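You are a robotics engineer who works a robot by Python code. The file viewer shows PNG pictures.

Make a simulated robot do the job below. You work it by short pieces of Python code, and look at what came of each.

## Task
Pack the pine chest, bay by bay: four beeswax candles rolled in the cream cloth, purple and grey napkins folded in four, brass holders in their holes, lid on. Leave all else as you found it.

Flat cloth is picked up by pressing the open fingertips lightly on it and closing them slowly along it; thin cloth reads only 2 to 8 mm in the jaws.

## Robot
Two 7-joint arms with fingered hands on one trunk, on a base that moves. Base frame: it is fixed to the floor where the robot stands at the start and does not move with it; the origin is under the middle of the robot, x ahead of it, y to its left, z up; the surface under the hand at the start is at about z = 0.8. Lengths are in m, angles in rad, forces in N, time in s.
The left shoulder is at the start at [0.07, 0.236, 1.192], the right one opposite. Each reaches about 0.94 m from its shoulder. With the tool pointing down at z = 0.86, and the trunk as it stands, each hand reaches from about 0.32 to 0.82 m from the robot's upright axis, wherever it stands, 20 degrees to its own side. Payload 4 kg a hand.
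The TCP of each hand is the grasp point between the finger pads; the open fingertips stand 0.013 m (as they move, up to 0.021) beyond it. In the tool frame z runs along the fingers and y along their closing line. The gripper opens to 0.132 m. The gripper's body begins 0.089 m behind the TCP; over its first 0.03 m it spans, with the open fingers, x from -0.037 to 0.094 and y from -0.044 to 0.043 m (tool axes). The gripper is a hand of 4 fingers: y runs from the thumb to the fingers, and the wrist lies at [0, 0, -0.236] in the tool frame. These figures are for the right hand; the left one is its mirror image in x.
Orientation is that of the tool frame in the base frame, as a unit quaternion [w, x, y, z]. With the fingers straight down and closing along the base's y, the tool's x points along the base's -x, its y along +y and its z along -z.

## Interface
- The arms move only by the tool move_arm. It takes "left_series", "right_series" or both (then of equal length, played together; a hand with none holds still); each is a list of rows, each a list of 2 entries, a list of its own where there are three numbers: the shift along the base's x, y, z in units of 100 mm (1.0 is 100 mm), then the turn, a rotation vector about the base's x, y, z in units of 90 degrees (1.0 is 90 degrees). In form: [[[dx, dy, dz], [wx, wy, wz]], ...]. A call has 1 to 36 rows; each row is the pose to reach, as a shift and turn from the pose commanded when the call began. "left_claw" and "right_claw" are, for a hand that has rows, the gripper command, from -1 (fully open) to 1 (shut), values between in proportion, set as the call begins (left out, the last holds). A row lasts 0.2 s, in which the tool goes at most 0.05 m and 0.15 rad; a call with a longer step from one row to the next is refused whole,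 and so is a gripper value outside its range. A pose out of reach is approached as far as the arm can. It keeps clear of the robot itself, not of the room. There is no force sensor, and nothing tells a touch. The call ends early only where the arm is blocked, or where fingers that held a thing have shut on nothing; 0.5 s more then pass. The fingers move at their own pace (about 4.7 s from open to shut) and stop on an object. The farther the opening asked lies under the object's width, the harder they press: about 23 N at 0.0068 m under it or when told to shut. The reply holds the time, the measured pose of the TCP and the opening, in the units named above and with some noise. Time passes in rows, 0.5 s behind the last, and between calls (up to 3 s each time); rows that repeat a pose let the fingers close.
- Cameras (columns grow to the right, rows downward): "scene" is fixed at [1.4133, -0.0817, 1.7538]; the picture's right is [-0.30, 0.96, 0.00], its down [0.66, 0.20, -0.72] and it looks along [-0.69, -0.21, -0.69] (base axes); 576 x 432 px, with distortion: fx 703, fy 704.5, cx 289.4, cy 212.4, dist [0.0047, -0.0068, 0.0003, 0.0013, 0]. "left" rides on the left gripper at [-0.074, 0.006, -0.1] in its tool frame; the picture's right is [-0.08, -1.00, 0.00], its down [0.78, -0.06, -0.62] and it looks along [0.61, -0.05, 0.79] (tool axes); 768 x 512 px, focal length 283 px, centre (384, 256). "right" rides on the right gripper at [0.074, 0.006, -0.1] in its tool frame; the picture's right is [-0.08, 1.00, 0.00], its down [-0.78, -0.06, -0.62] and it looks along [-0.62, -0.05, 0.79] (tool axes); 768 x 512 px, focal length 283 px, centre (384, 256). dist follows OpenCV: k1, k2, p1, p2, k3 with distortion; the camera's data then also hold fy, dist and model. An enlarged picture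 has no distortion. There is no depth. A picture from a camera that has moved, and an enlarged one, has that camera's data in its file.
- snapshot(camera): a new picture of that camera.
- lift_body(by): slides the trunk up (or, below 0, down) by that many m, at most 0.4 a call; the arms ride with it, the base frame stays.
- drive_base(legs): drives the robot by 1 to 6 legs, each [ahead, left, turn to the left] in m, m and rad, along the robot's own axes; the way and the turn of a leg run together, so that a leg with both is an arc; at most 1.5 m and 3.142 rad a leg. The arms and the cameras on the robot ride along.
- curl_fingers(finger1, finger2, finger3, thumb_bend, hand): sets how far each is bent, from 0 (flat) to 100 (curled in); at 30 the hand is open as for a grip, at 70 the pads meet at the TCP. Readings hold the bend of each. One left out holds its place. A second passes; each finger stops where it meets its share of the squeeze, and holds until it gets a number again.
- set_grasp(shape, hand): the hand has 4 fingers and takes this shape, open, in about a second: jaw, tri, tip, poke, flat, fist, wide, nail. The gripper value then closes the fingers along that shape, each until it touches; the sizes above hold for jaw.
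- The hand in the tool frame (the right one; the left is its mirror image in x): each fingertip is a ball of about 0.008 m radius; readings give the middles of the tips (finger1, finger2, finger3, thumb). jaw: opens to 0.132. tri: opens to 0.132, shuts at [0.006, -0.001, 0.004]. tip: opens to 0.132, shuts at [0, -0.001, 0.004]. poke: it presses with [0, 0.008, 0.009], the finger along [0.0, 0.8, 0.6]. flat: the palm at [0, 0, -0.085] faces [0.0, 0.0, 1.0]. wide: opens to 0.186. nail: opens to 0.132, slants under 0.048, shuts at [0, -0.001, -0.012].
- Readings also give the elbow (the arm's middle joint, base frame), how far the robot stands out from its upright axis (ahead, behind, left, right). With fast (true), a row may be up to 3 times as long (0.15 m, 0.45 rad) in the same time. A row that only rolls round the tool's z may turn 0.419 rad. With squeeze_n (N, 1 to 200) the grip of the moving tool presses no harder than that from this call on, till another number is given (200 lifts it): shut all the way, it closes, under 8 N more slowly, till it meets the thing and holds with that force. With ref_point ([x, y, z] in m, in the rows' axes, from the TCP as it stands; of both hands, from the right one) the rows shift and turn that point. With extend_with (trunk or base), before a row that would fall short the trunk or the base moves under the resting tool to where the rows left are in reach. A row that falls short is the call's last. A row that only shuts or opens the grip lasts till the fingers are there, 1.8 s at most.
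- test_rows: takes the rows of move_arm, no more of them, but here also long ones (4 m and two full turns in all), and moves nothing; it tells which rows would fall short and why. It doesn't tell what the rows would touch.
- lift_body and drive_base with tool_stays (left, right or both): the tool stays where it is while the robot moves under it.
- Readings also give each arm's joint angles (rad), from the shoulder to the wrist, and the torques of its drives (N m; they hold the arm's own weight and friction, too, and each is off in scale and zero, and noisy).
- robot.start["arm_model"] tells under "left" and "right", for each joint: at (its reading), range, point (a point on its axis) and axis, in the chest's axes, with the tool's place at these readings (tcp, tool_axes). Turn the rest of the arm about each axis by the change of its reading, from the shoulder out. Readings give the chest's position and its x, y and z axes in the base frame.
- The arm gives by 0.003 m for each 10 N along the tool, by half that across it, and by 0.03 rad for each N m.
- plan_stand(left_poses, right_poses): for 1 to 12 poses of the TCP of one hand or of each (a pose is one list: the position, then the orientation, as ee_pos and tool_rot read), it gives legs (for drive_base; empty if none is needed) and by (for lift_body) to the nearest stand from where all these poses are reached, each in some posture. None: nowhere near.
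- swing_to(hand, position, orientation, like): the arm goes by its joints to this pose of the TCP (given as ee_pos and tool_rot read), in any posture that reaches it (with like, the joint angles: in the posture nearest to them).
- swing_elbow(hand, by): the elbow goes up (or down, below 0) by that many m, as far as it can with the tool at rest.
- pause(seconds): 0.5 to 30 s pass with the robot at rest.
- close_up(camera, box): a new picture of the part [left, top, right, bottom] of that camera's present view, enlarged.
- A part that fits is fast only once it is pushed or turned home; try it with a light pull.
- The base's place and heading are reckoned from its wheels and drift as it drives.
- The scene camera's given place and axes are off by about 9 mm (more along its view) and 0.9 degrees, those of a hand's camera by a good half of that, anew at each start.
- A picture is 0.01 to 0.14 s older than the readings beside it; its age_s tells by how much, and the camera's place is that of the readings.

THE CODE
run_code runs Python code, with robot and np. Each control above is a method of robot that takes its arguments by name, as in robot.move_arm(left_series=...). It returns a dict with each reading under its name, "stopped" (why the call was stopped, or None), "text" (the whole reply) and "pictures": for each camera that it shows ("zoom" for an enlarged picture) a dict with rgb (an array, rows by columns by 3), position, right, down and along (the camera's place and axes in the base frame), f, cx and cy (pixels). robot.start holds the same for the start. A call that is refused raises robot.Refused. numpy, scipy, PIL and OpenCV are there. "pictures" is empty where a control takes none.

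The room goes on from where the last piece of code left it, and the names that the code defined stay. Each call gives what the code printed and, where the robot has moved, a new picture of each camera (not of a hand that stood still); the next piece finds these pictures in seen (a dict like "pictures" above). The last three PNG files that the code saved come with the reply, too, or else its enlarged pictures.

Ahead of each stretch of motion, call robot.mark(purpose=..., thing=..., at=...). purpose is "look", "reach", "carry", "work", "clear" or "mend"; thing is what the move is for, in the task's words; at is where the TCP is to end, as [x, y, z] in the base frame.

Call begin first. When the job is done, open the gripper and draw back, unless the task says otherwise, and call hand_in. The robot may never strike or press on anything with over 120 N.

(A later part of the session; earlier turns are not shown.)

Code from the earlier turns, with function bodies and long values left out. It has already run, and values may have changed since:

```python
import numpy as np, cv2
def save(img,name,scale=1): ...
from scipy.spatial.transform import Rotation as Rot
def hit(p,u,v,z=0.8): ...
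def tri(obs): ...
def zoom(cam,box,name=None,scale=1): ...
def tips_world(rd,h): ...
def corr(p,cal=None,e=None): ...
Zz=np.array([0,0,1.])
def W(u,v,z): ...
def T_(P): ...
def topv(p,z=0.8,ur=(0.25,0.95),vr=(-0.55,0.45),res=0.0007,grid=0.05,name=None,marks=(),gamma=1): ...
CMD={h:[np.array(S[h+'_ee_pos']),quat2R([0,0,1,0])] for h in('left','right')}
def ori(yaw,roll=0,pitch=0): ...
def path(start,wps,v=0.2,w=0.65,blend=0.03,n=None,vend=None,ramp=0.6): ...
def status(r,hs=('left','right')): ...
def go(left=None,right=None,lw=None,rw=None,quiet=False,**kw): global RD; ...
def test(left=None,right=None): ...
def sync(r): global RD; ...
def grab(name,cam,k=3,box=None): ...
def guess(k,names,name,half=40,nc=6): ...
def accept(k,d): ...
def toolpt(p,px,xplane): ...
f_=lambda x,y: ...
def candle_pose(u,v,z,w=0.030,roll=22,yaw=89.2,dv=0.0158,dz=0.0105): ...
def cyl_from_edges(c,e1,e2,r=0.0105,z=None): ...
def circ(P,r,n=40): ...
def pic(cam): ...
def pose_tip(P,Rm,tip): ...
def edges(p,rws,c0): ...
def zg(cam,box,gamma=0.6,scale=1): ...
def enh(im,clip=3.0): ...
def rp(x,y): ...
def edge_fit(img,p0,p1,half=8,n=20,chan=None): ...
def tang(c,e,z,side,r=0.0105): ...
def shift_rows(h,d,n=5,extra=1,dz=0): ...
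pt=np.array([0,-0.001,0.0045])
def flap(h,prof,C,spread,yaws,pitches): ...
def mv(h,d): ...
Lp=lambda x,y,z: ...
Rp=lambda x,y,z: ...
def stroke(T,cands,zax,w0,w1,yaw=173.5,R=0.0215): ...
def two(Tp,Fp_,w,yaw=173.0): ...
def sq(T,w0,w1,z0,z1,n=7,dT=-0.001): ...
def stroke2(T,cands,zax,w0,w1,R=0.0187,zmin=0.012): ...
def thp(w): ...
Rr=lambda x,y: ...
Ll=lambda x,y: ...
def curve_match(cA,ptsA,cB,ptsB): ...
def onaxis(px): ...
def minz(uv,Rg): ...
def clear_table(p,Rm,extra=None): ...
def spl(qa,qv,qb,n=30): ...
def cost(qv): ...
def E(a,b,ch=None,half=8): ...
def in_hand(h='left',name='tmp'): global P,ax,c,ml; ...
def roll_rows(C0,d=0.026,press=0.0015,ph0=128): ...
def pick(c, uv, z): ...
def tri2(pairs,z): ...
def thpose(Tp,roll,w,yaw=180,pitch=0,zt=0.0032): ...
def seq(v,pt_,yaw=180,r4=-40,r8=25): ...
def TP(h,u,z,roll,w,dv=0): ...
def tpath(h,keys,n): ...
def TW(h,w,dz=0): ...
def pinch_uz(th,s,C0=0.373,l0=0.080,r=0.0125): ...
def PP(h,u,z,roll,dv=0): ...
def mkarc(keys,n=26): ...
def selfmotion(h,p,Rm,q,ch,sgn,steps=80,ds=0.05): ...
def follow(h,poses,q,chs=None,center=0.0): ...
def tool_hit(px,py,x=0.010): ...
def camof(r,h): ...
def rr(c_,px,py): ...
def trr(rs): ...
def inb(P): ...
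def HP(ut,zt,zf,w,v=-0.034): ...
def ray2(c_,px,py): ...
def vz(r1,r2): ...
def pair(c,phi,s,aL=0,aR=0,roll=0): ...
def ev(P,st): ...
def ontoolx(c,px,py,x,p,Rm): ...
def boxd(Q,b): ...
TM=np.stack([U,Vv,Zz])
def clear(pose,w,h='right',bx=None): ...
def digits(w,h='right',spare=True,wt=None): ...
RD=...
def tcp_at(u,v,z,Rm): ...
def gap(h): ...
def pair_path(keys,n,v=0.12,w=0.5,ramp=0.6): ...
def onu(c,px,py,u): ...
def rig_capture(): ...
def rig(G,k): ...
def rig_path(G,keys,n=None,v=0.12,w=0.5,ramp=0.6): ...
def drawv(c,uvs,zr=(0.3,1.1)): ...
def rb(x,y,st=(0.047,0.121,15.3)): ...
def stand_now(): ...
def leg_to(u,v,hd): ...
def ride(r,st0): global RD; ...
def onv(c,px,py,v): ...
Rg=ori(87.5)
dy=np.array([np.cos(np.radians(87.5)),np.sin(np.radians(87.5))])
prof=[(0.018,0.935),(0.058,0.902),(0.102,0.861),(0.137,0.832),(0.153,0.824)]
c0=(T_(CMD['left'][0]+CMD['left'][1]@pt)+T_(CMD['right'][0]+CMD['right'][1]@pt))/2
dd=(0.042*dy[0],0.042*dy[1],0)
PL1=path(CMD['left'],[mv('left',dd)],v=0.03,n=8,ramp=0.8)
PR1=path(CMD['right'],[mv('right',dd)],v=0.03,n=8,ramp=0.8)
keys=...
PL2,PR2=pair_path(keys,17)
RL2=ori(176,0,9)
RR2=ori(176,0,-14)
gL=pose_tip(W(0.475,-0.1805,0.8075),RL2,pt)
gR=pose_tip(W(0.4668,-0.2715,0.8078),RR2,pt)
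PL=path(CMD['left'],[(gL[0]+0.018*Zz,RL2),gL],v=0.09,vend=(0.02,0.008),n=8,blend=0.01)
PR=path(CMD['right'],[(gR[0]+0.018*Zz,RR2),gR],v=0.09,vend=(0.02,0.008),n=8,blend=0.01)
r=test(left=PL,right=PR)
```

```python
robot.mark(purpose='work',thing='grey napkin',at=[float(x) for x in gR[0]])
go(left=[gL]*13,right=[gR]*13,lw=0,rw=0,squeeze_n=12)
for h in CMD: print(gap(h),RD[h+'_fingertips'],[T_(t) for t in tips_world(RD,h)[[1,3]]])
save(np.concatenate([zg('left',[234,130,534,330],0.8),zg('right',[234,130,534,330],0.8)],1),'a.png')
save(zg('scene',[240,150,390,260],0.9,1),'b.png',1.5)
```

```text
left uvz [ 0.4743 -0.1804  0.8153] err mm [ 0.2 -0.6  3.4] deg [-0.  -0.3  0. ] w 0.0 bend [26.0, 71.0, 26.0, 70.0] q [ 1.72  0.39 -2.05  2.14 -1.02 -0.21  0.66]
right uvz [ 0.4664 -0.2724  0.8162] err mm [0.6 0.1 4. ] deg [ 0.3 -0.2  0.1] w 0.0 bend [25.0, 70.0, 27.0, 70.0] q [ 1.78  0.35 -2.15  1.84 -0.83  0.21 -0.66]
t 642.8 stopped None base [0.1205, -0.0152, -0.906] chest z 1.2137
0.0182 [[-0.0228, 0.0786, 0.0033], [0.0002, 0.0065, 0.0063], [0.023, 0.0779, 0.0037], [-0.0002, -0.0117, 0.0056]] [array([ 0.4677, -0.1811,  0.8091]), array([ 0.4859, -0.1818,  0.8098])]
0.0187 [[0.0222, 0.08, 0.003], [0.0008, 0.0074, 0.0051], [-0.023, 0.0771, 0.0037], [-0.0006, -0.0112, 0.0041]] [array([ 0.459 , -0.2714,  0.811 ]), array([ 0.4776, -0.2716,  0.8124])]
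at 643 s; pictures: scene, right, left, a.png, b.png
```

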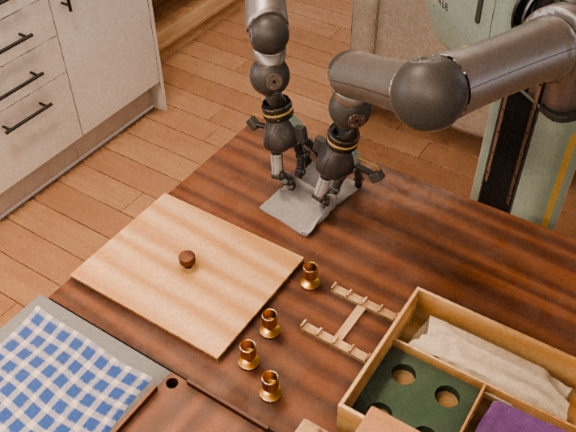

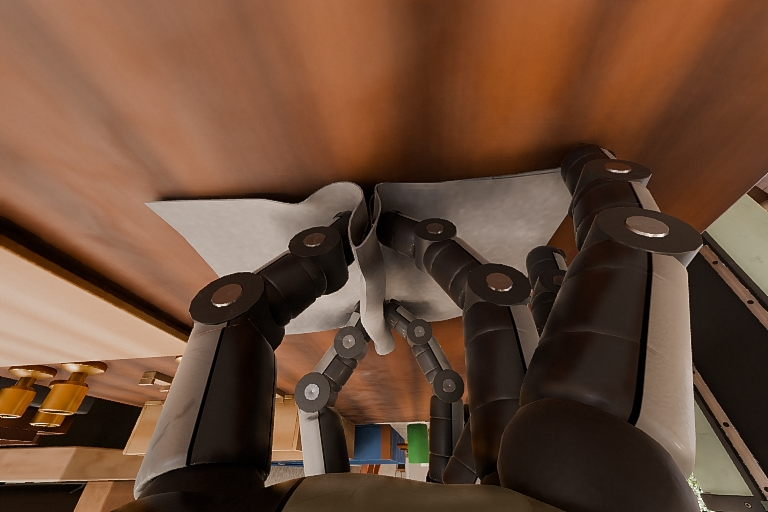

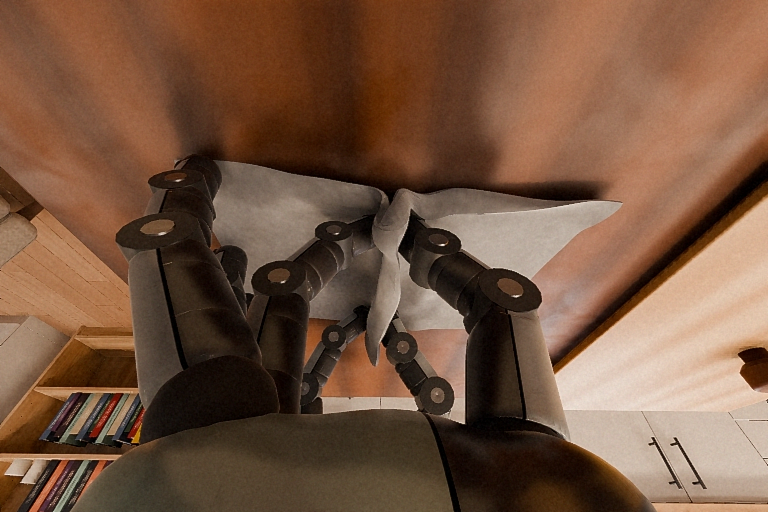

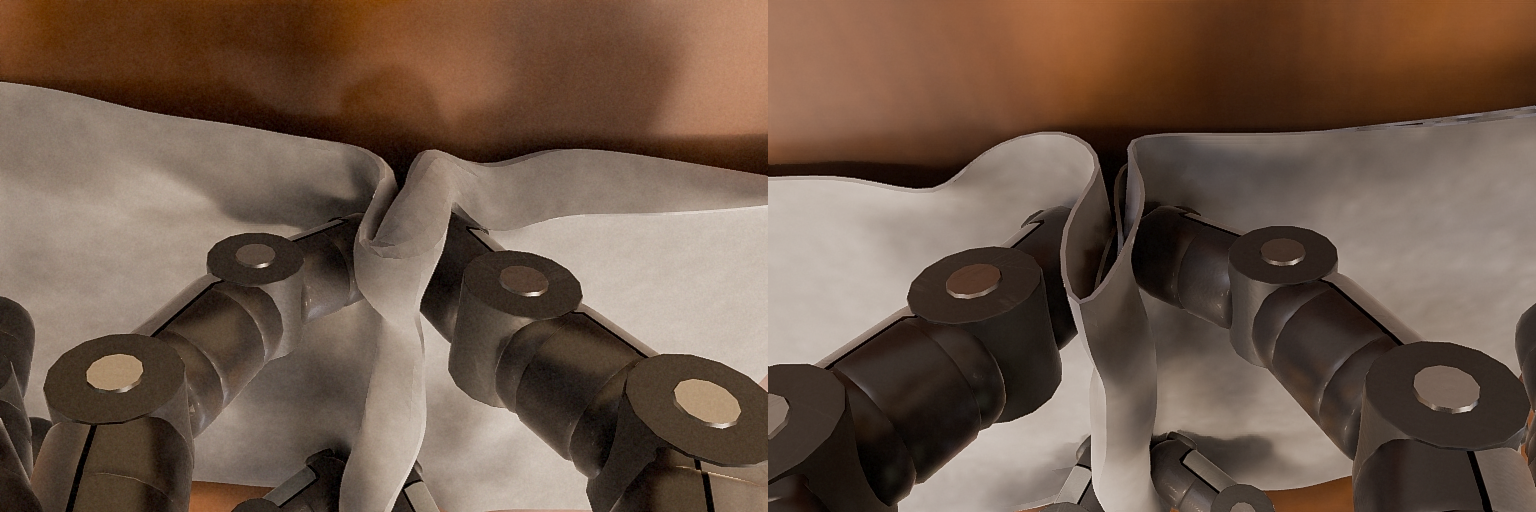

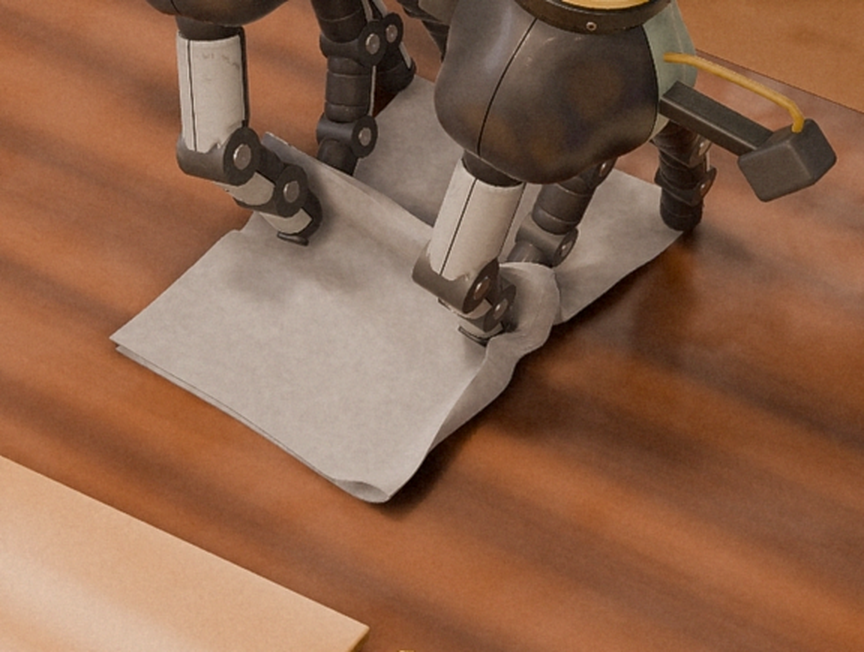

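```python
G,k0=rig_capture();print(np.round(k0,4))
k1=(k0[0]+0.025,k0[1]+0.02,1.012,k0[3],-3)
PL,PR=rig_path(G,[k0,(k0[0],k0[1],0.92,k0[3],0),k1],v=0.09,ramp=0.7)
print(len(PL))
r=test(left=PL,right=PR)
if 'fall short' not in r['text']:
    robot.mark(purpose='work',thing='grey napkin',at=[float(x) for x in PR[-1][0]])
    go(left=PL,right=PR)
    for h in CMD: print(gap(h))
    save(np.concatenate([zg('left',[264,70,504,290],0.8),zg('right',[264,70,504,290],0.8)],1),'a.png')
    save(zg('scene',[255,90,385,210],0.8,1),'b.png',1.8)
```

```text
[  0.4709  -0.226    0.8076 176.       0.    ]
16
every row is in reach
left fingertips at the last pose, as now bent (base frame): [[0.369, -0.243, 1.005], [0.43, -0.29, 1.01], [0.354, -0.286, 1.012], [0.447, -0.296, 1.012]]
right fingertips at the last pose, as now bent (base frame): [[0.319, -0.371, 1.004], [0.396, -0.374, 1.011], [0.337, -0.33, 1.014], [0.412, -0.381, 1.013]]
left uvz [ 0.4989 -0.1594  1.0155] err mm [ 0.   0.3 -0.8] deg [-0.  -0.2  0.1] w 0.0 bend [24.0, 70.0, 24.0, 70.0] q [ 2.14  0.55 -1.79  2.3  -1.23  0.26  0.76]
right uvz [ 0.4899 -0.2533  1.0162] err mm [-0.6 -0.8 -0.2] deg [-0.   0.1 -0.1] w 0.0 bend [24.0, 70.0, 24.0, 70.0] q [ 2.12  0.38 -1.92  1.91 -1.01  0.52 -0.51]
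t 647.1 stopped None base [0.1205, -0.0152, -0.906] chest z 1.2129
0.0181
0.0188
at 647 s; pictures: scene, right, left, a.png, b.png
```

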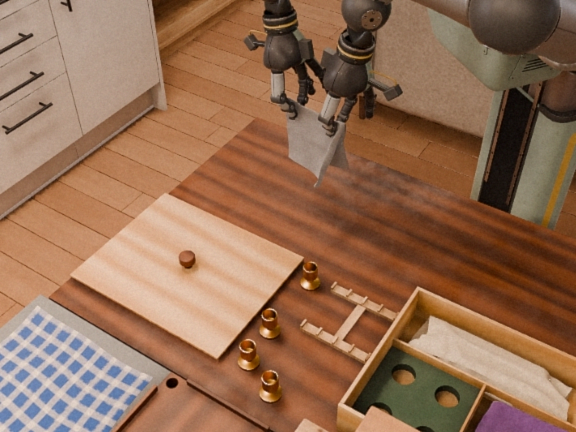

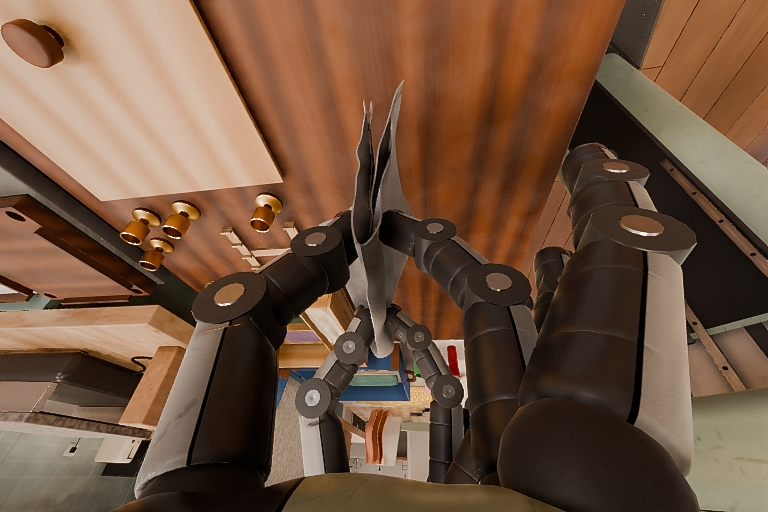

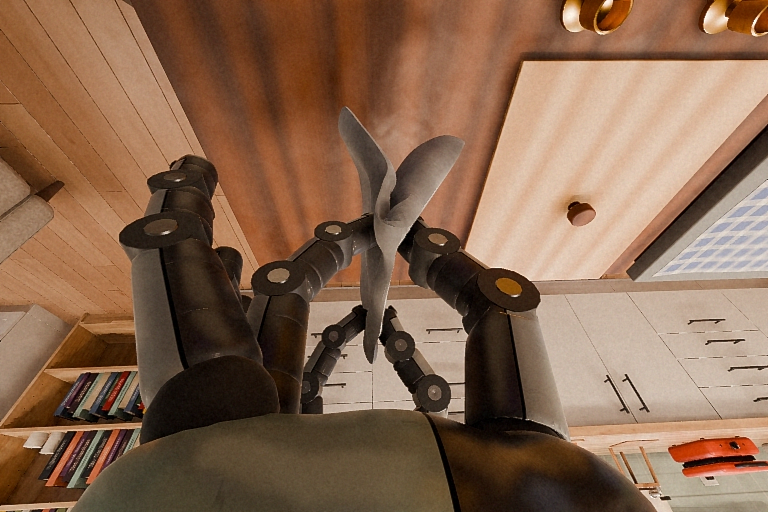

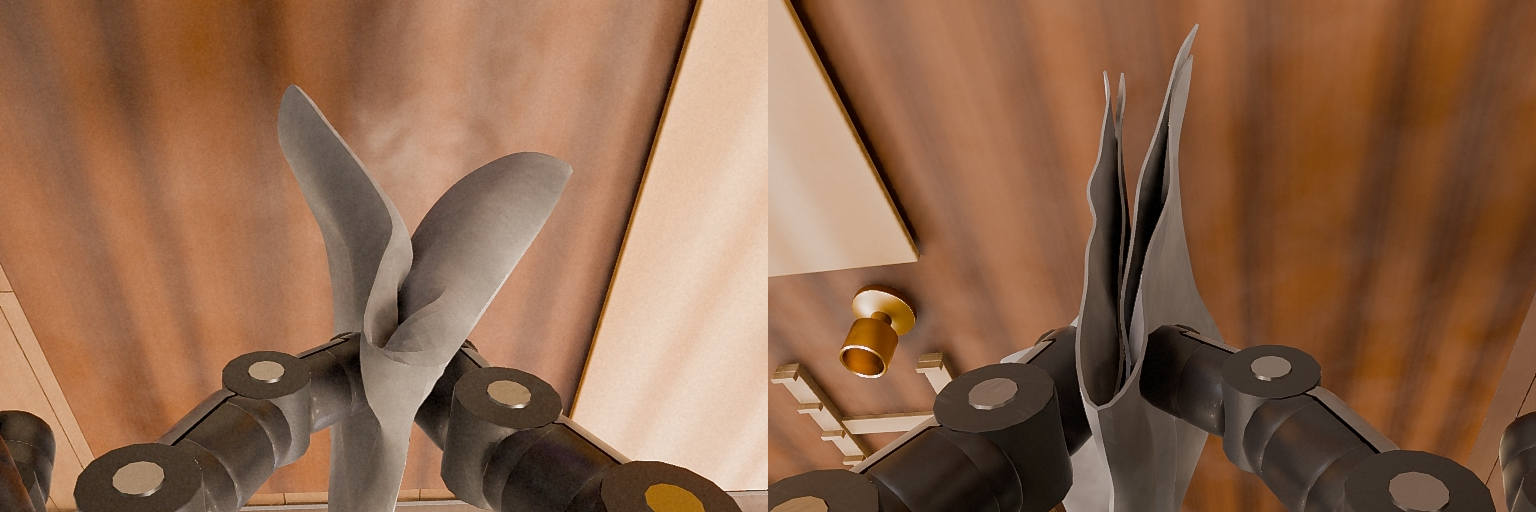

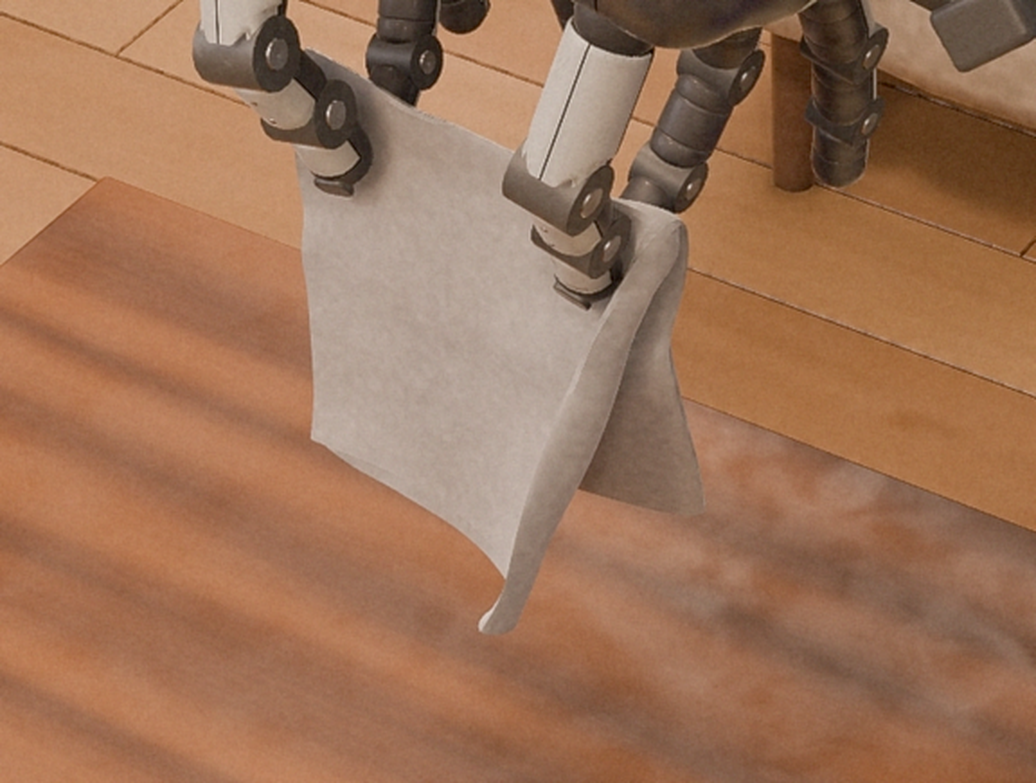

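```python
mL=grab('g3L','left',1);mR=grab('g3R','right',1);cL=corr(mL);cR=corr(mR)
zs=zoom('scene',[255,90,385,210]);zs['cam']='scene';zsc=corr(zs)
for n,c,a,b in [('far spine',cL,(464,143),(487,632)),('near spine',cL,(345,107),(704,513)),('far open',cR,(364,101),(313,440))]:
    X,e=tri([(c,*a),(zsc,b[0]/1.8,b[1]/1.8)]);print(n,T_(X),np.round(e,4))
print('near open',[T_(hit(cR,403,80,z)).round(3) for z in (0.90,0.91)])
robot.mark(purpose='carry',thing='grey napkin',at=[float(x) for x in W(0.772,0.282,0.856)])
r=robot.drive_base(legs=[leg_to(0.15,0.065,12)]);print(r['stopped']);sync(r);status(RD);print(stand_now())
for h in CMD: print(gap(h))
mL=grab('g4L','left',3);mR=grab('g4R','right',3);cL=corr(mL);cR=corr(mR)
a=topv(cL,0.868,(0.60,0.93),(0.05,0.45),res=0.0005,gamma=0.8,grid=0.02)
b=topv(cR,0.868,(0.60,0.93),(0.05,0.45),res=0.0005,gamma=0.8,grid=0.02)
save(np.concatenate([a,b],1),'a.png')
```

```text
far spine [ 0.5601 -0.1623  0.9214] [0.0016 0.0016]
near spine [ 0.479  -0.1387  0.9186] [0.0016 0.0016]
far open [ 0.5008 -0.2614  0.9076] [0.0013 0.0013]
near open [array([ 0.476, -0.269,  0.9  ]), array([ 0.476, -0.272,  0.91 ])]
None
left uvz [0.5406 0.2156 1.0155] err mm [0. 0. 0.] deg [0. 0. 0.] w 0.0 bend [24.0, 70.0, 24.0, 70.0] q [ 2.14  0.55 -1.79  2.3  -1.23  0.26  0.76]
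right uvz [0.6021 0.1442 1.0161] err mm [0. 0. 0.] deg [0. 0. 0.] w 0.0 bend [24.0, 70.0, 24.0, 70.0] q [ 2.12  0.38 -1.92  1.91 -1.01  0.52 -0.51]
t 650.0 stopped None base [0.1633, 0.0213, -0.104] chest z 1.2128
(np.float64(0.1511029592678254), np.float64(0.06548645432840215), np.float64(10.04123893063944))
0.0179
0.0188
at 651 s; pictures: scene, right, left, a.png
```

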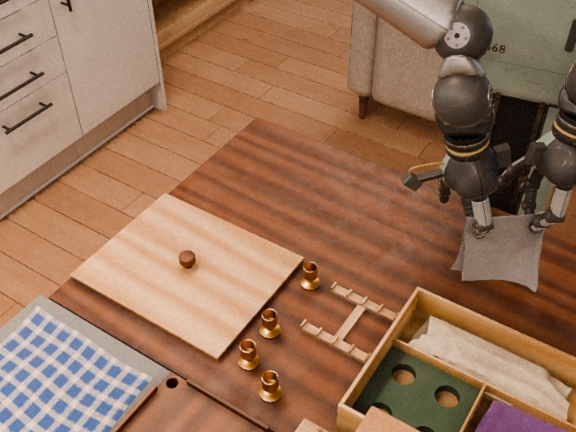

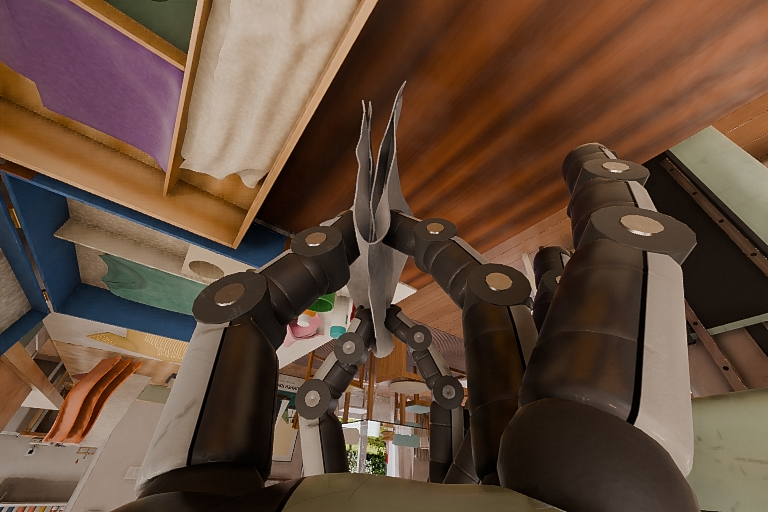

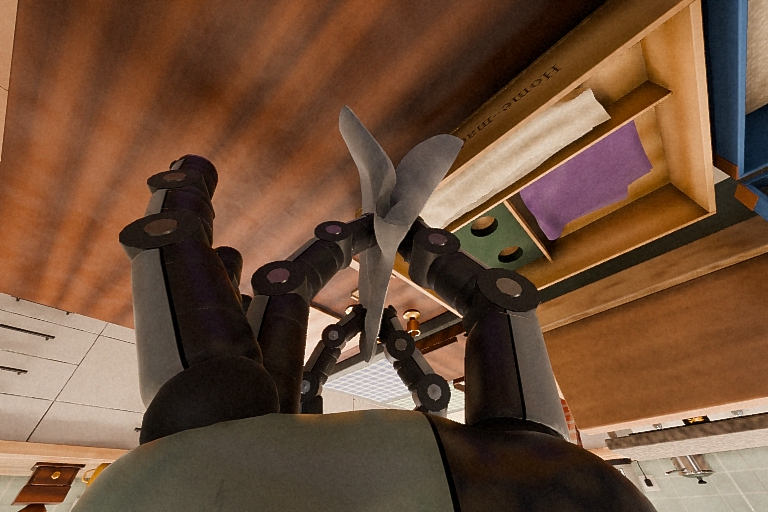

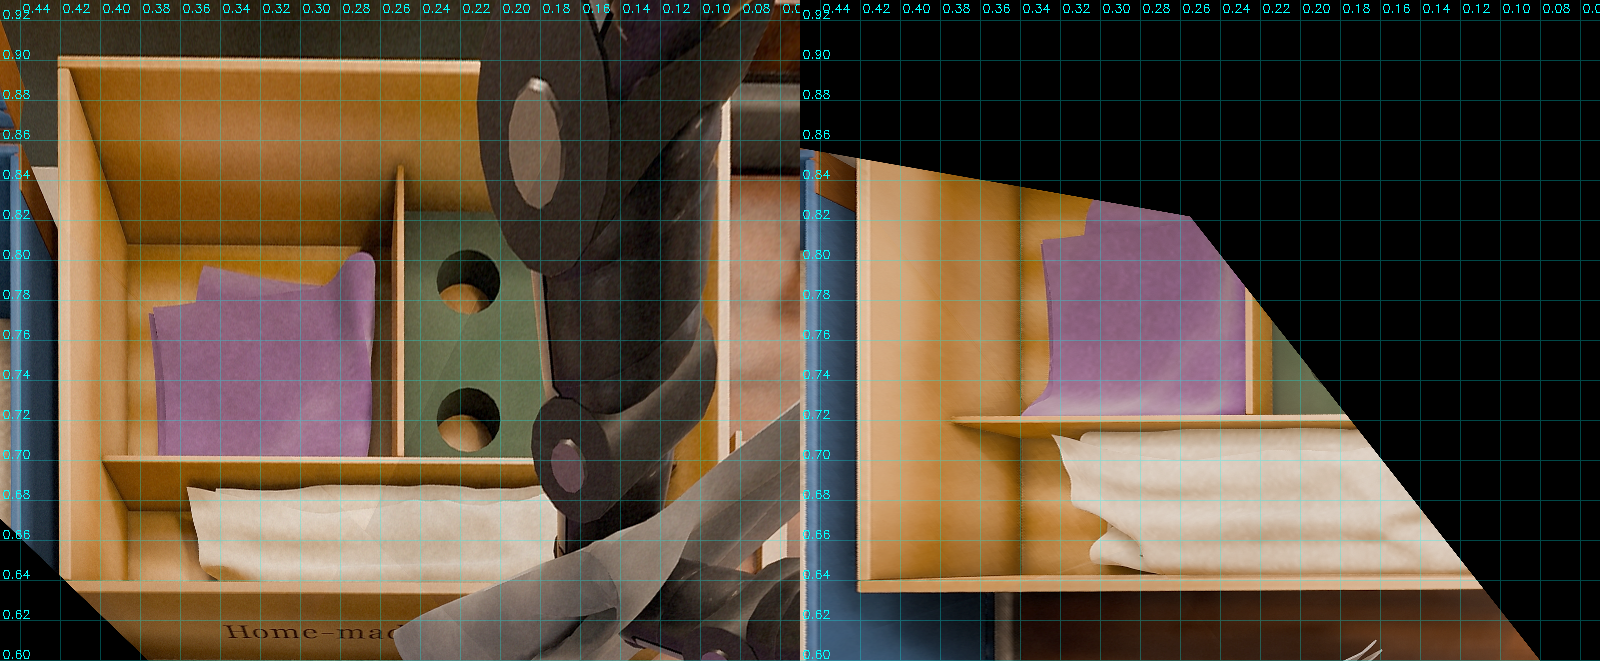

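```python
Gg=G
_,k1=rig_capture();k1[4]=-3;print(np.round(k1,4))
A=rig(G,k1);print({h:(np.round(T_(A[h][0]-CMD[h][0]),4),round(float(np.degrees(Rot.from_matrix(A[h][1]@CMD[h][1].T).magnitude())),2)) for h in A})
k2=(0.858,0.332,0.932,181,-21)
PL,PR=rig_path(G,[k1,(0.71,0.305,1.008,188,-11),(0.785,0.332,0.958,181,-16),(0.815,0.332,0.936,181,-19),k2],v=[0.11,0.09,0.06,0.045],ramp=0.7)
lay=[k2,(0.882,0.332,0.926,181,-22),(0.876,0.332,0.911,181,-19),(0.846,0.332,0.905,181,-12),(0.822,0.332,0.893,181,-7),(0.80,0.332,0.87,181,-4),(0.787,0.332,0.853,181,-1)]
PL2,PR2=rig_path(G,lay,v=0.06)
print(len(PL),len(PL2))
r=test(left=PL+PL2[1::2],right=PR+PR2[1::2])
if 'fall short' not in r['text']:
    go(left=PL,right=PR)
    mL=grab('g5L','left',1);mR=grab('g5R','right',1);cL=corr(mL);cR=corr(mR)
    save(np.concatenate([zg('left',[264,60,504,280],0.6),zg('right',[264,50,504,270],0.7)],1),'a.png')
```

```text
[  0.5721   0.1809   1.0115 222.1058  -3.    ]
{'left': (array([ 0.0002, -0.0005,  0.0002]), 0.33), 'right': (array([-0.0002,  0.0005, -0.0002]), 0.13)}
27 16
every row is in reach
left fingertips at the last pose, as now bent (base frame): [[0.788, 0.189, 0.85], [0.853, 0.148, 0.852], [0.776, 0.145, 0.857], [0.87, 0.143, 0.853]]
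right fingertips at the last pose, as now bent (base frame): [[0.751, 0.058, 0.848], [0.826, 0.062, 0.852], [0.761, 0.101, 0.859], [0.845, 0.056, 0.853]]
left uvz [0.8559 0.378  0.9368] err mm [ 0.3 -0.4  0.8] deg [-0.3  0.2 -0.2] w 0.0 bend [24.0, 70.0, 24.0, 70.0] q [ 1.86  0.46 -2.12  1.19 -0.86  0.31 -0.9 ]
right uvz [0.8551 0.2852 0.9362] err mm [-0.3  0.1  0.7] deg [0.1 0.3 0.1] w 0.0 bend [24.0, 70.0, 24.0, 70.0] q [ 1.81 -0.14 -2.11  0.92 -0.88  0.25 -0.23]
t 657.3 stopped None base [0.1634, 0.0213, -0.104] chest z 1.213
at 658 s; pictures: scene, right, left, a.png
```

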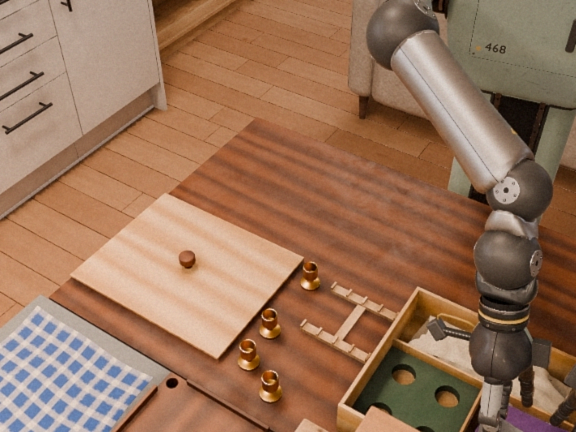

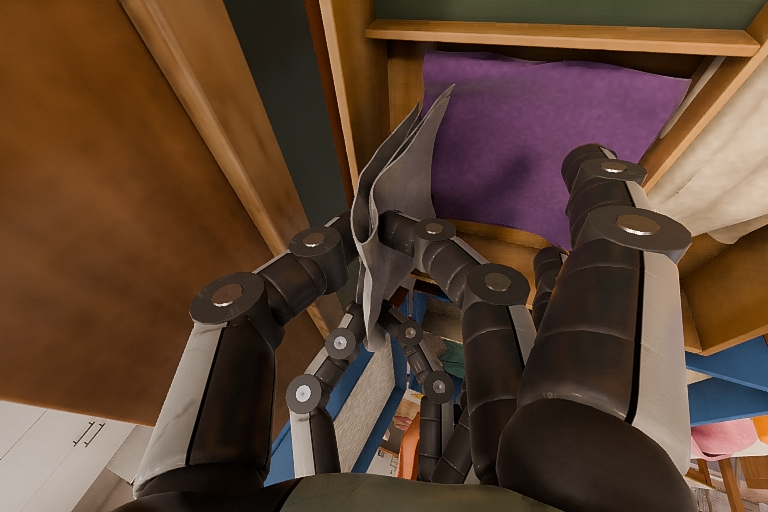

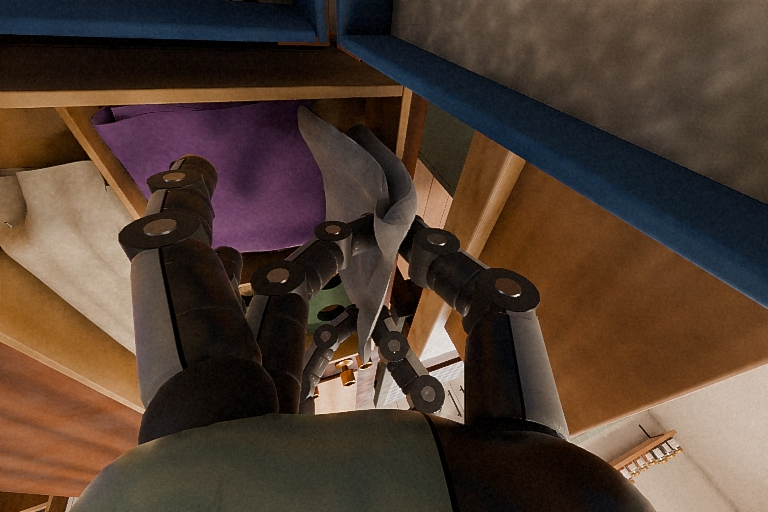

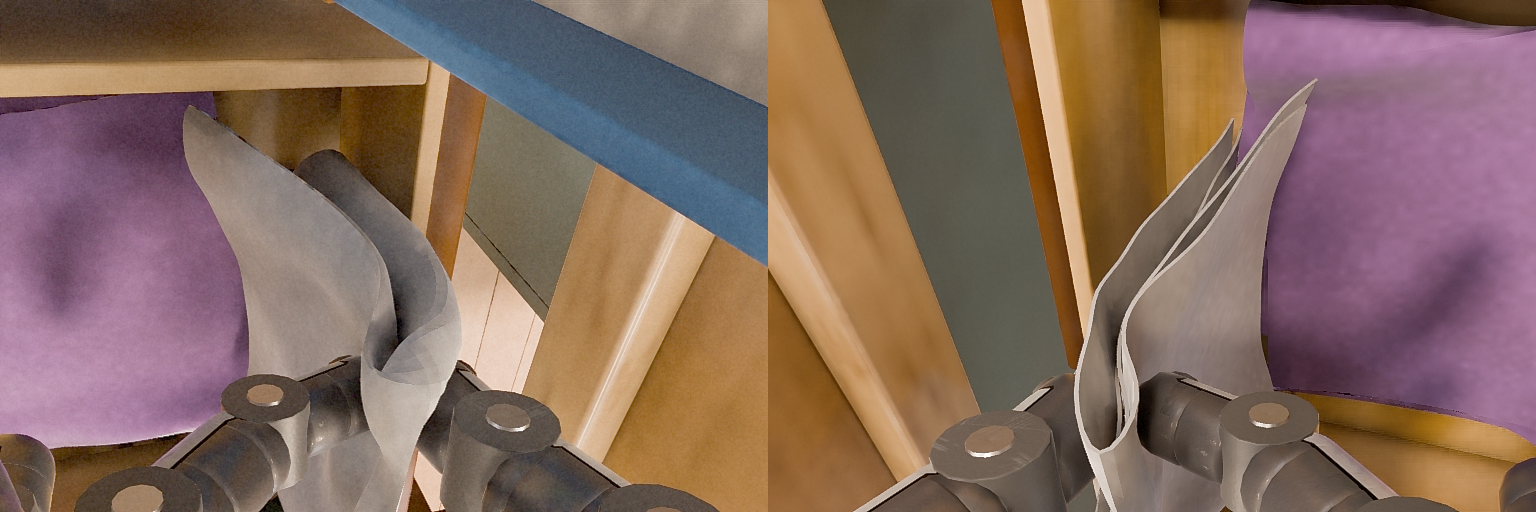

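```python
pLp=CMD['left'][0]+CMD['left'][1]@pt;pRp=CMD['right'][0]+CMD['right'][1]@pt
print(T_(pLp),T_(pRp))
for n,c,q,pp in [('near spine',cL,(301,106),pLp),('far spine',cL,(358,125),pLp),('near open',cR,(455,85),pRp),('far open',cR,(420,101),pRp)]:
    print(n,[(T_(hit(c,*q,z)).round(3).tolist(),round(float(np.linalg.norm(hit(c,*q,z)-pp)),3)) for z in (0.825,0.835,0.845)])
print('wall',T_(hit(cL,403,120,0.868)),T_(hit(cR,335,60,0.868)),'left wall',T_(hit(cL,250,101,0.868)),'cross',T_(hit(cR,560,38,0.837)))
st=stand_now()+(1.213,)
for u,z,ro in [(0.85,0.905,-10),(0.85,0.905,-15),(0.83,0.9,-5),(0.83,0.9,-10),(0.81,0.895,0),(0.81,0.895,-5),(0.79,0.885,0),(0.83,0.85,-8),(0.83,0.85,-12)]:
    print(u,z,ro,ev(rig(G,(u,0.332,z,181,ro)),st))
save(np.zeros((8,8,3),np.uint8),'n.png')
```

```text
[0.8581 0.3777 0.9322] [0.8579 0.2863 0.9318]
near spine [([0.839, 0.395, 0.825], 0.11), ([0.838, 0.399, 0.835], 0.102), ([0.836, 0.403, 0.845], 0.093)]
far spine [([0.877, 0.381, 0.825], 0.109), ([0.874, 0.385, 0.835], 0.099), ([0.871, 0.39, 0.845], 0.089)]
near open [([0.846, 0.268, 0.825], 0.109), ([0.844, 0.264, 0.835], 0.1), ([0.843, 0.26, 0.845], 0.092)]
far open [([0.866, 0.279, 0.825], 0.107), ([0.864, 0.275, 0.835], 0.098), ([0.861, 0.27, 0.845], 0.088)]
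wall [0.8915 0.401  0.868 ] [0.8982 0.2447 0.868 ] left wall [0.8104 0.4139 0.868 ] cross [0.8005 0.2405 0.837 ]
0.85 0.905 -10 {'left': 0.32, 'right': 0.09}
0.85 0.905 -15 {'left': 0.33, 'right': 0.18}
0.83 0.9 -5 {'left': 0.32, 'right': 0.09}
0.83 0.9 -10 {'left': 0.29, 'right': 0.16}
0.81 0.895 0 {'left': 0.27, 'right': 0.09}
0.81 0.895 -5 {'left': 0.27, 'right': 0.15}
0.79 0.885 0 {'left': 0.25, 'right': 0.14}
0.83 0.85 -8 {'left': 0.33, 'right': 0.1}
0.83 0.85 -12 {'left': 0.35, 'right': 0.17}
at 658 s; pictures: n.png
```

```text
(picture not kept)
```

```python
def rig(G,k):
    Rm=ori(k[3],k[4],k[5] if len(k)>5 else 0);c=W(*k[:3]);return {h:(c+Rm@G[h][0],Rm@G[h][1]) for h in G}
k2=(0.858,0.332,0.932,181,-21,0)
lay=[k2,(0.882,0.336,0.926,181,-22,5),(0.876,0.337,0.910,181,-19,6),(0.846,0.337,0.905,181,-13,6),(0.812,0.336,0.894,181,-5,5)]
PL,PR=rig_path(G,lay,v=0.045,ramp=0.5)
BL={'bluelid':((0.888,0.438,0.86),(0.93,0.7,1.1)),'blue':((0.55,0.438,0.79),(0.88,0.7,0.872)),'far':((0.893,0.08,0.79),(0.9,0.42,0.868)),'left':((0.634,0.414,0.79),(0.9,0.42,0.868))}
print({k:min(clear(p,0.002,'left',BL)[k] for p in PL) for k in BL})
r=test(left=PL,right=PR)
if 'fall short' not in r['text']:
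    go(left=PL,right=PR)
    mL=grab('g6L','left',1);mR=grab('g6R','right',1);cL=corr(mL);cR=corr(mR)
    save(np.concatenate([zg('left',[284,70,524,290],0.55),zg('right',[234,60,474,280],0.7)],1),'a.png')
```

```text
{'bluelid': 0.0006, 'blue': 0.0249, 'far': 0.0337, 'left': 0.0087}
every row is in reach
left fingertips at the last pose, as now bent (base frame): [[0.814, 0.185, 0.879], [0.878, 0.144, 0.888], [0.802, 0.142, 0.89], [0.896, 0.14, 0.891]]
right fingertips at the last pose, as now bent (base frame): [[0.776, 0.055, 0.889], [0.852, 0.058, 0.896], [0.786, 0.099, 0.896], [0.869, 0.053, 0.9]]
left uvz [0.8115 0.3823 0.8946] err mm [ 0.4 -0.3  0.4] deg [-0.2 -0.3 -0. ] w 0.0 bend [24.0, 70.0, 24.0, 70.0] q [ 1.79  0.36 -2.2   0.97 -0.98  0.63 -0.98]
right uvz [0.8097 0.2908 0.9025] err mm [-0.4  1.   0.1] deg [-0.1  0.2  0.2] w 0.0 bend [24.0, 70.0, 24.0, 70.0] q [ 1.72 -0.38 -2.33  0.52 -0.99  0.74 -0.27]
t 661.6 stopped None base [0.1634, 0.0213, -0.104] chest z 1.213
at 662 s; pictures: scene, right, left, a.png
```

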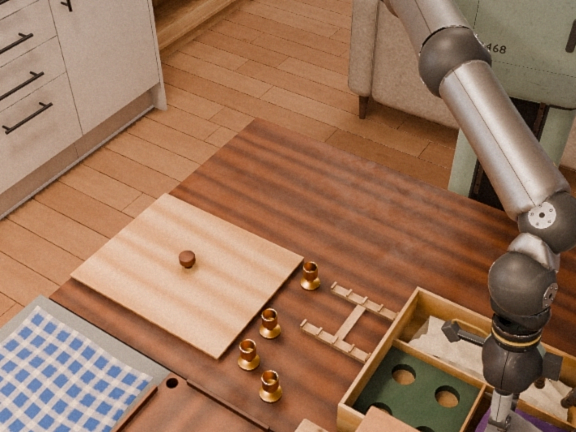

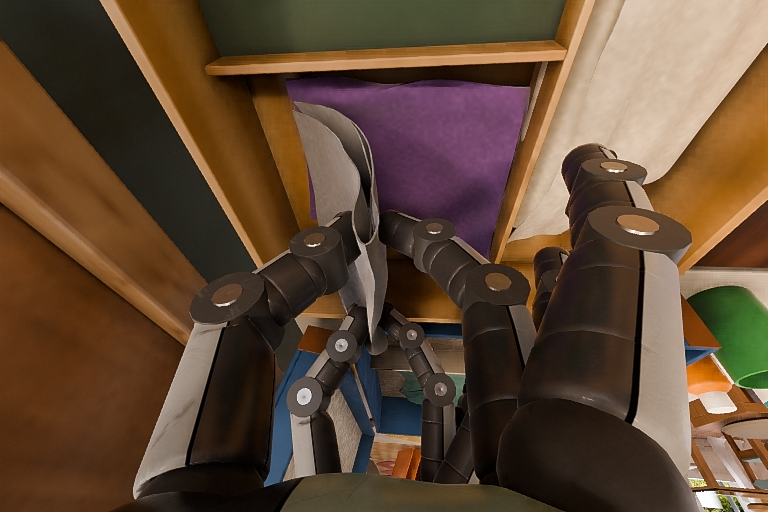

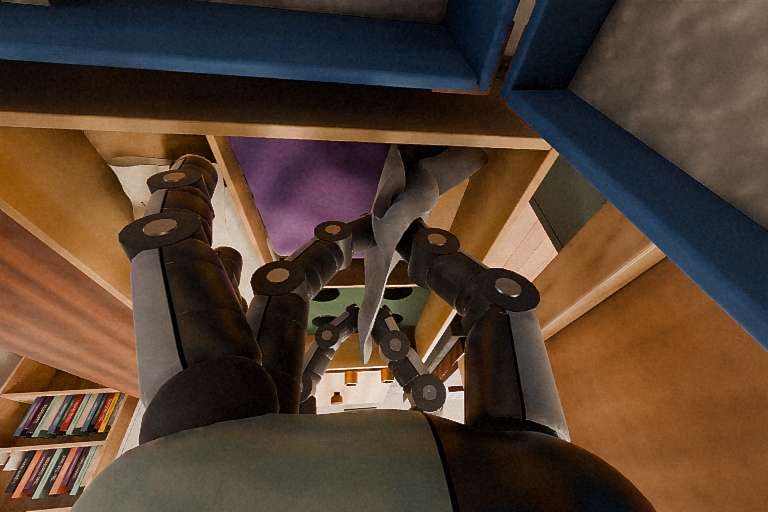

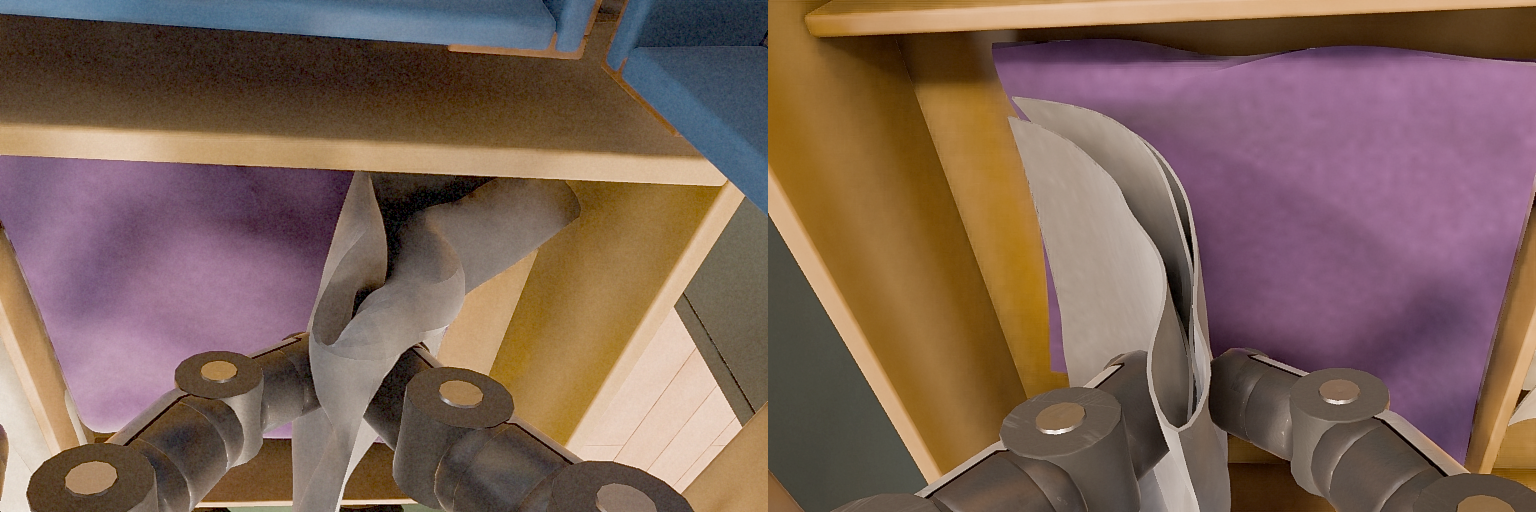

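```python
pLp=CMD['left'][0]+CMD['left'][1]@pt;pRp=CMD['right'][0]+CMD['right'][1]@pt
print(T_(pLp),T_(pRp))
for n,c,q,pp in [('near spine vis',cL,(394,144),pLp),('far spine',cL,(486,159),pLp),('near open',cR,(294,102),pRp),('far open',cR,(292,110),pRp)]:
    print(n,[(T_(hit(c,*q,z)).round(3).tolist(),round(float(np.linalg.norm(hit(c,*q,z)-pp)),3)) for z in (0.81,0.82,0.83,0.845)])
ims=[zoom('left',[360,130,500,230])['rgb'].astype(float) for _ in range(5)]
save((255*(np.mean(ims,0)/255.)**0.4).astype(np.uint8),'a.png',1.8)
```

```text
[0.8125 0.3815 0.89  ] [0.8115 0.2905 0.898 ]
near spine vis [([0.825, 0.379, 0.81], 0.081), ([0.823, 0.385, 0.82], 0.071), ([0.822, 0.391, 0.83], 0.061), ([0.819, 0.4, 0.845], 0.049)]
far spine [([0.892, 0.371, 0.81], 0.114), ([0.887, 0.377, 0.82], 0.102), ([0.881, 0.383, 0.83], 0.091), ([0.873, 0.393, 0.845], 0.076)]
near open [([0.866, 0.267, 0.81], 0.106), ([0.862, 0.264, 0.82], 0.097), ([0.858, 0.261, 0.83], 0.088), ([0.852, 0.256, 0.845], 0.075)]
far open [([0.869, 0.272, 0.81], 0.107), ([0.865, 0.268, 0.82], 0.097), ([0.86, 0.265, 0.83], 0.088), ([0.854, 0.259, 0.845], 0.075)]
at 662 s; pictures: a.png
```

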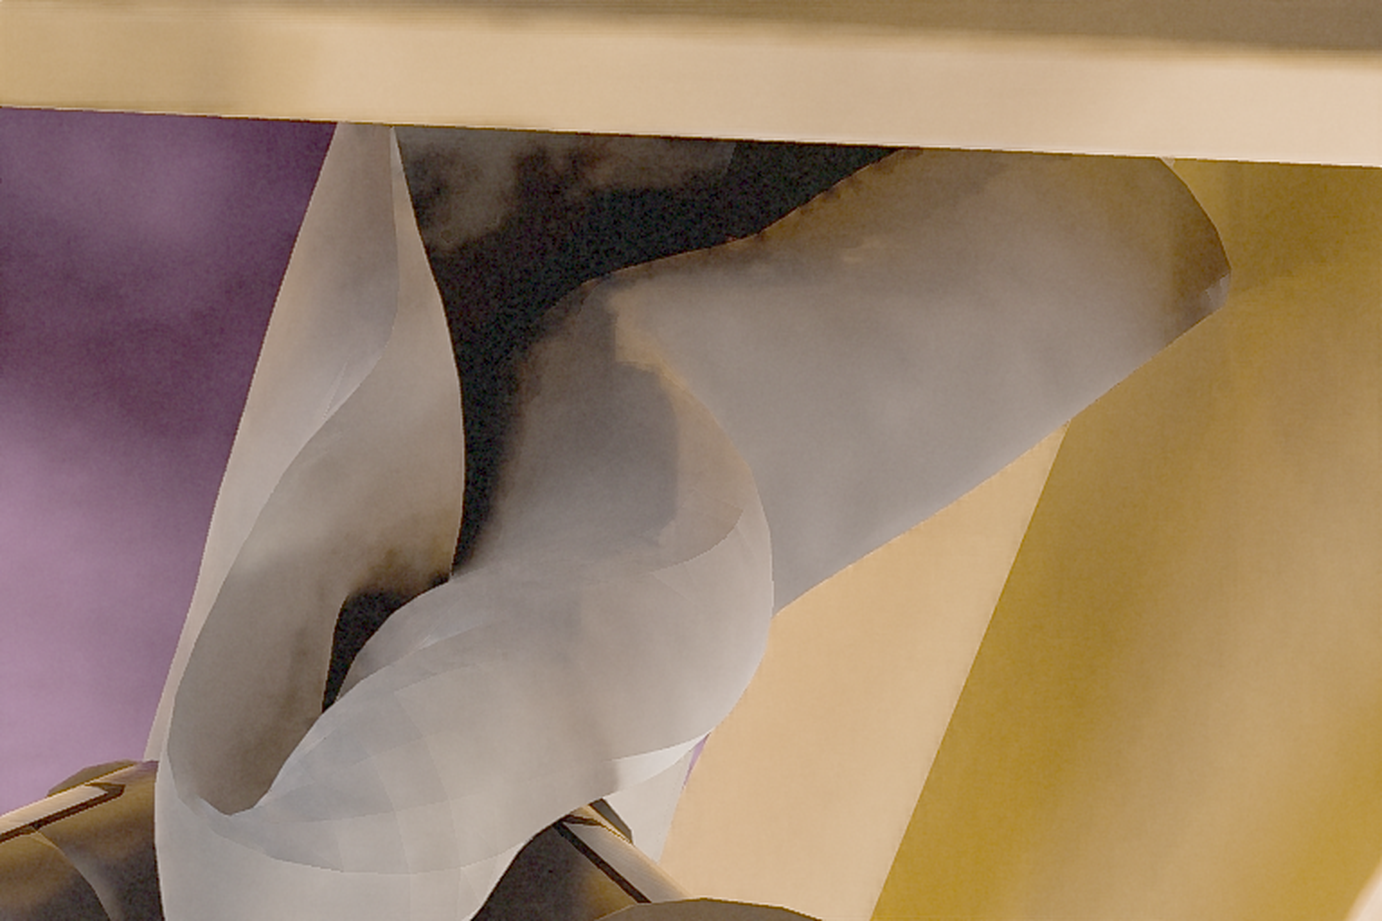

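```python
k3=lay[-1];k4=(0.772,0.334,0.854,181,0,1)
PL,PR=rig_path(G,[k3,(0.792,0.335,0.873,181,-2,3),(0.779,0.334,0.857,181,0,1.5),k4],v=0.04,ramp=0.5)
BL.update({'roll':((0.64,0.11,0.79),(0.73,0.37,0.835)),'div':((0.729,0.08,0.79),(0.734,0.416,0.837)),'cross':((0.73,0.244,0.79),(0.9,0.25,0.837))})
def digits_shut(h):
    P,Rr=digits(0.002,h,spare=False);P=list(P);Rr=list(Rr)
    for x in (-0.023,0.023):
        pts=np.array([(x,0.08,0.003),(x,0.075,-0.02),(x,0.06,-0.05),(x,0.028,-0.089)])
        for i in range(3):
            for t in np.linspace(0,1,6): P.append(pts[i]*(1-t)+pts[i+1]*t);Rr.append(0.009)
    return np.array(P),np.array(Rr)
def clear2(pose,h,bx):
    P,Rr=digits_shut(h);Q=(pose[0]+P@pose[1].T)@TM.T
    return {k:round(float((boxd(Q,b)-Rr).min()),4) for k,b in bx.items()}
cl={h:{k:min(clear2(p,h,BL)[k] for p in P_) for k in BL} for h,P_ in (('left',PL),('right',PR))};print(cl)
r=test(left=PL,right=PR)
if 'fall short' not in r['text'] and min(min(c.values()) for c in cl.values())>-0.001:
    go(left=PL,right=PR)
    save(np.concatenate([zg('left',[284,120,584,340],0.55),zg('right',[164,100,464,320],0.7)],1),'a.png')
else: save(np.zeros((8,8,3),np.uint8),'n.png')
```

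```text
{'left': {'bluelid': 0.0426, 'blue': 0.0234, 'far': 0.0642, 'left': 0.0006, 'roll': 0.0145, 'div': 0.0214, 'cross': 0.1044}, 'right': {'bluelid': 0.1344, 'blue': 0.1189, 'far': 0.0689, 'left': 0.0953, 'roll': 0.0072, 'div': 0.0228, 'cross': 0.0296}}
every row is in reach
left fingertips at the last pose, as now bent (base frame): [[0.774, 0.195, 0.851], [0.839, 0.154, 0.852], [0.763, 0.151, 0.859], [0.856, 0.149, 0.853]]
right fingertips at the last pose, as now bent (base frame): [[0.737, 0.064, 0.851], [0.813, 0.067, 0.854], [0.748, 0.107, 0.862], [0.831, 0.062, 0.856]]
left uvz [0.7714 0.3799 0.8584] err mm [ 0.3 -0.5  0.9] deg [-0.3  0.2 -0.2] w 0.0 bend [24.0, 70.0, 24.0, 70.0] q [ 1.76  0.37 -2.21  1.07 -1.03  0.57 -0.94]
right uvz [0.7702 0.2869 0.8597] err mm [-0.7 -0.4  0.4] deg [-0.2  0.   0.1] w 0.0 bend [24.0, 70.0, 24.0, 70.0] q [ 1.68 -0.21 -2.12  0.78 -0.98  0.53 -0.24]
t 664.3 stopped None base [0.1634, 0.0213, -0.104] chest z 1.213
at 664 s; pictures: scene, right, left, a.png
```

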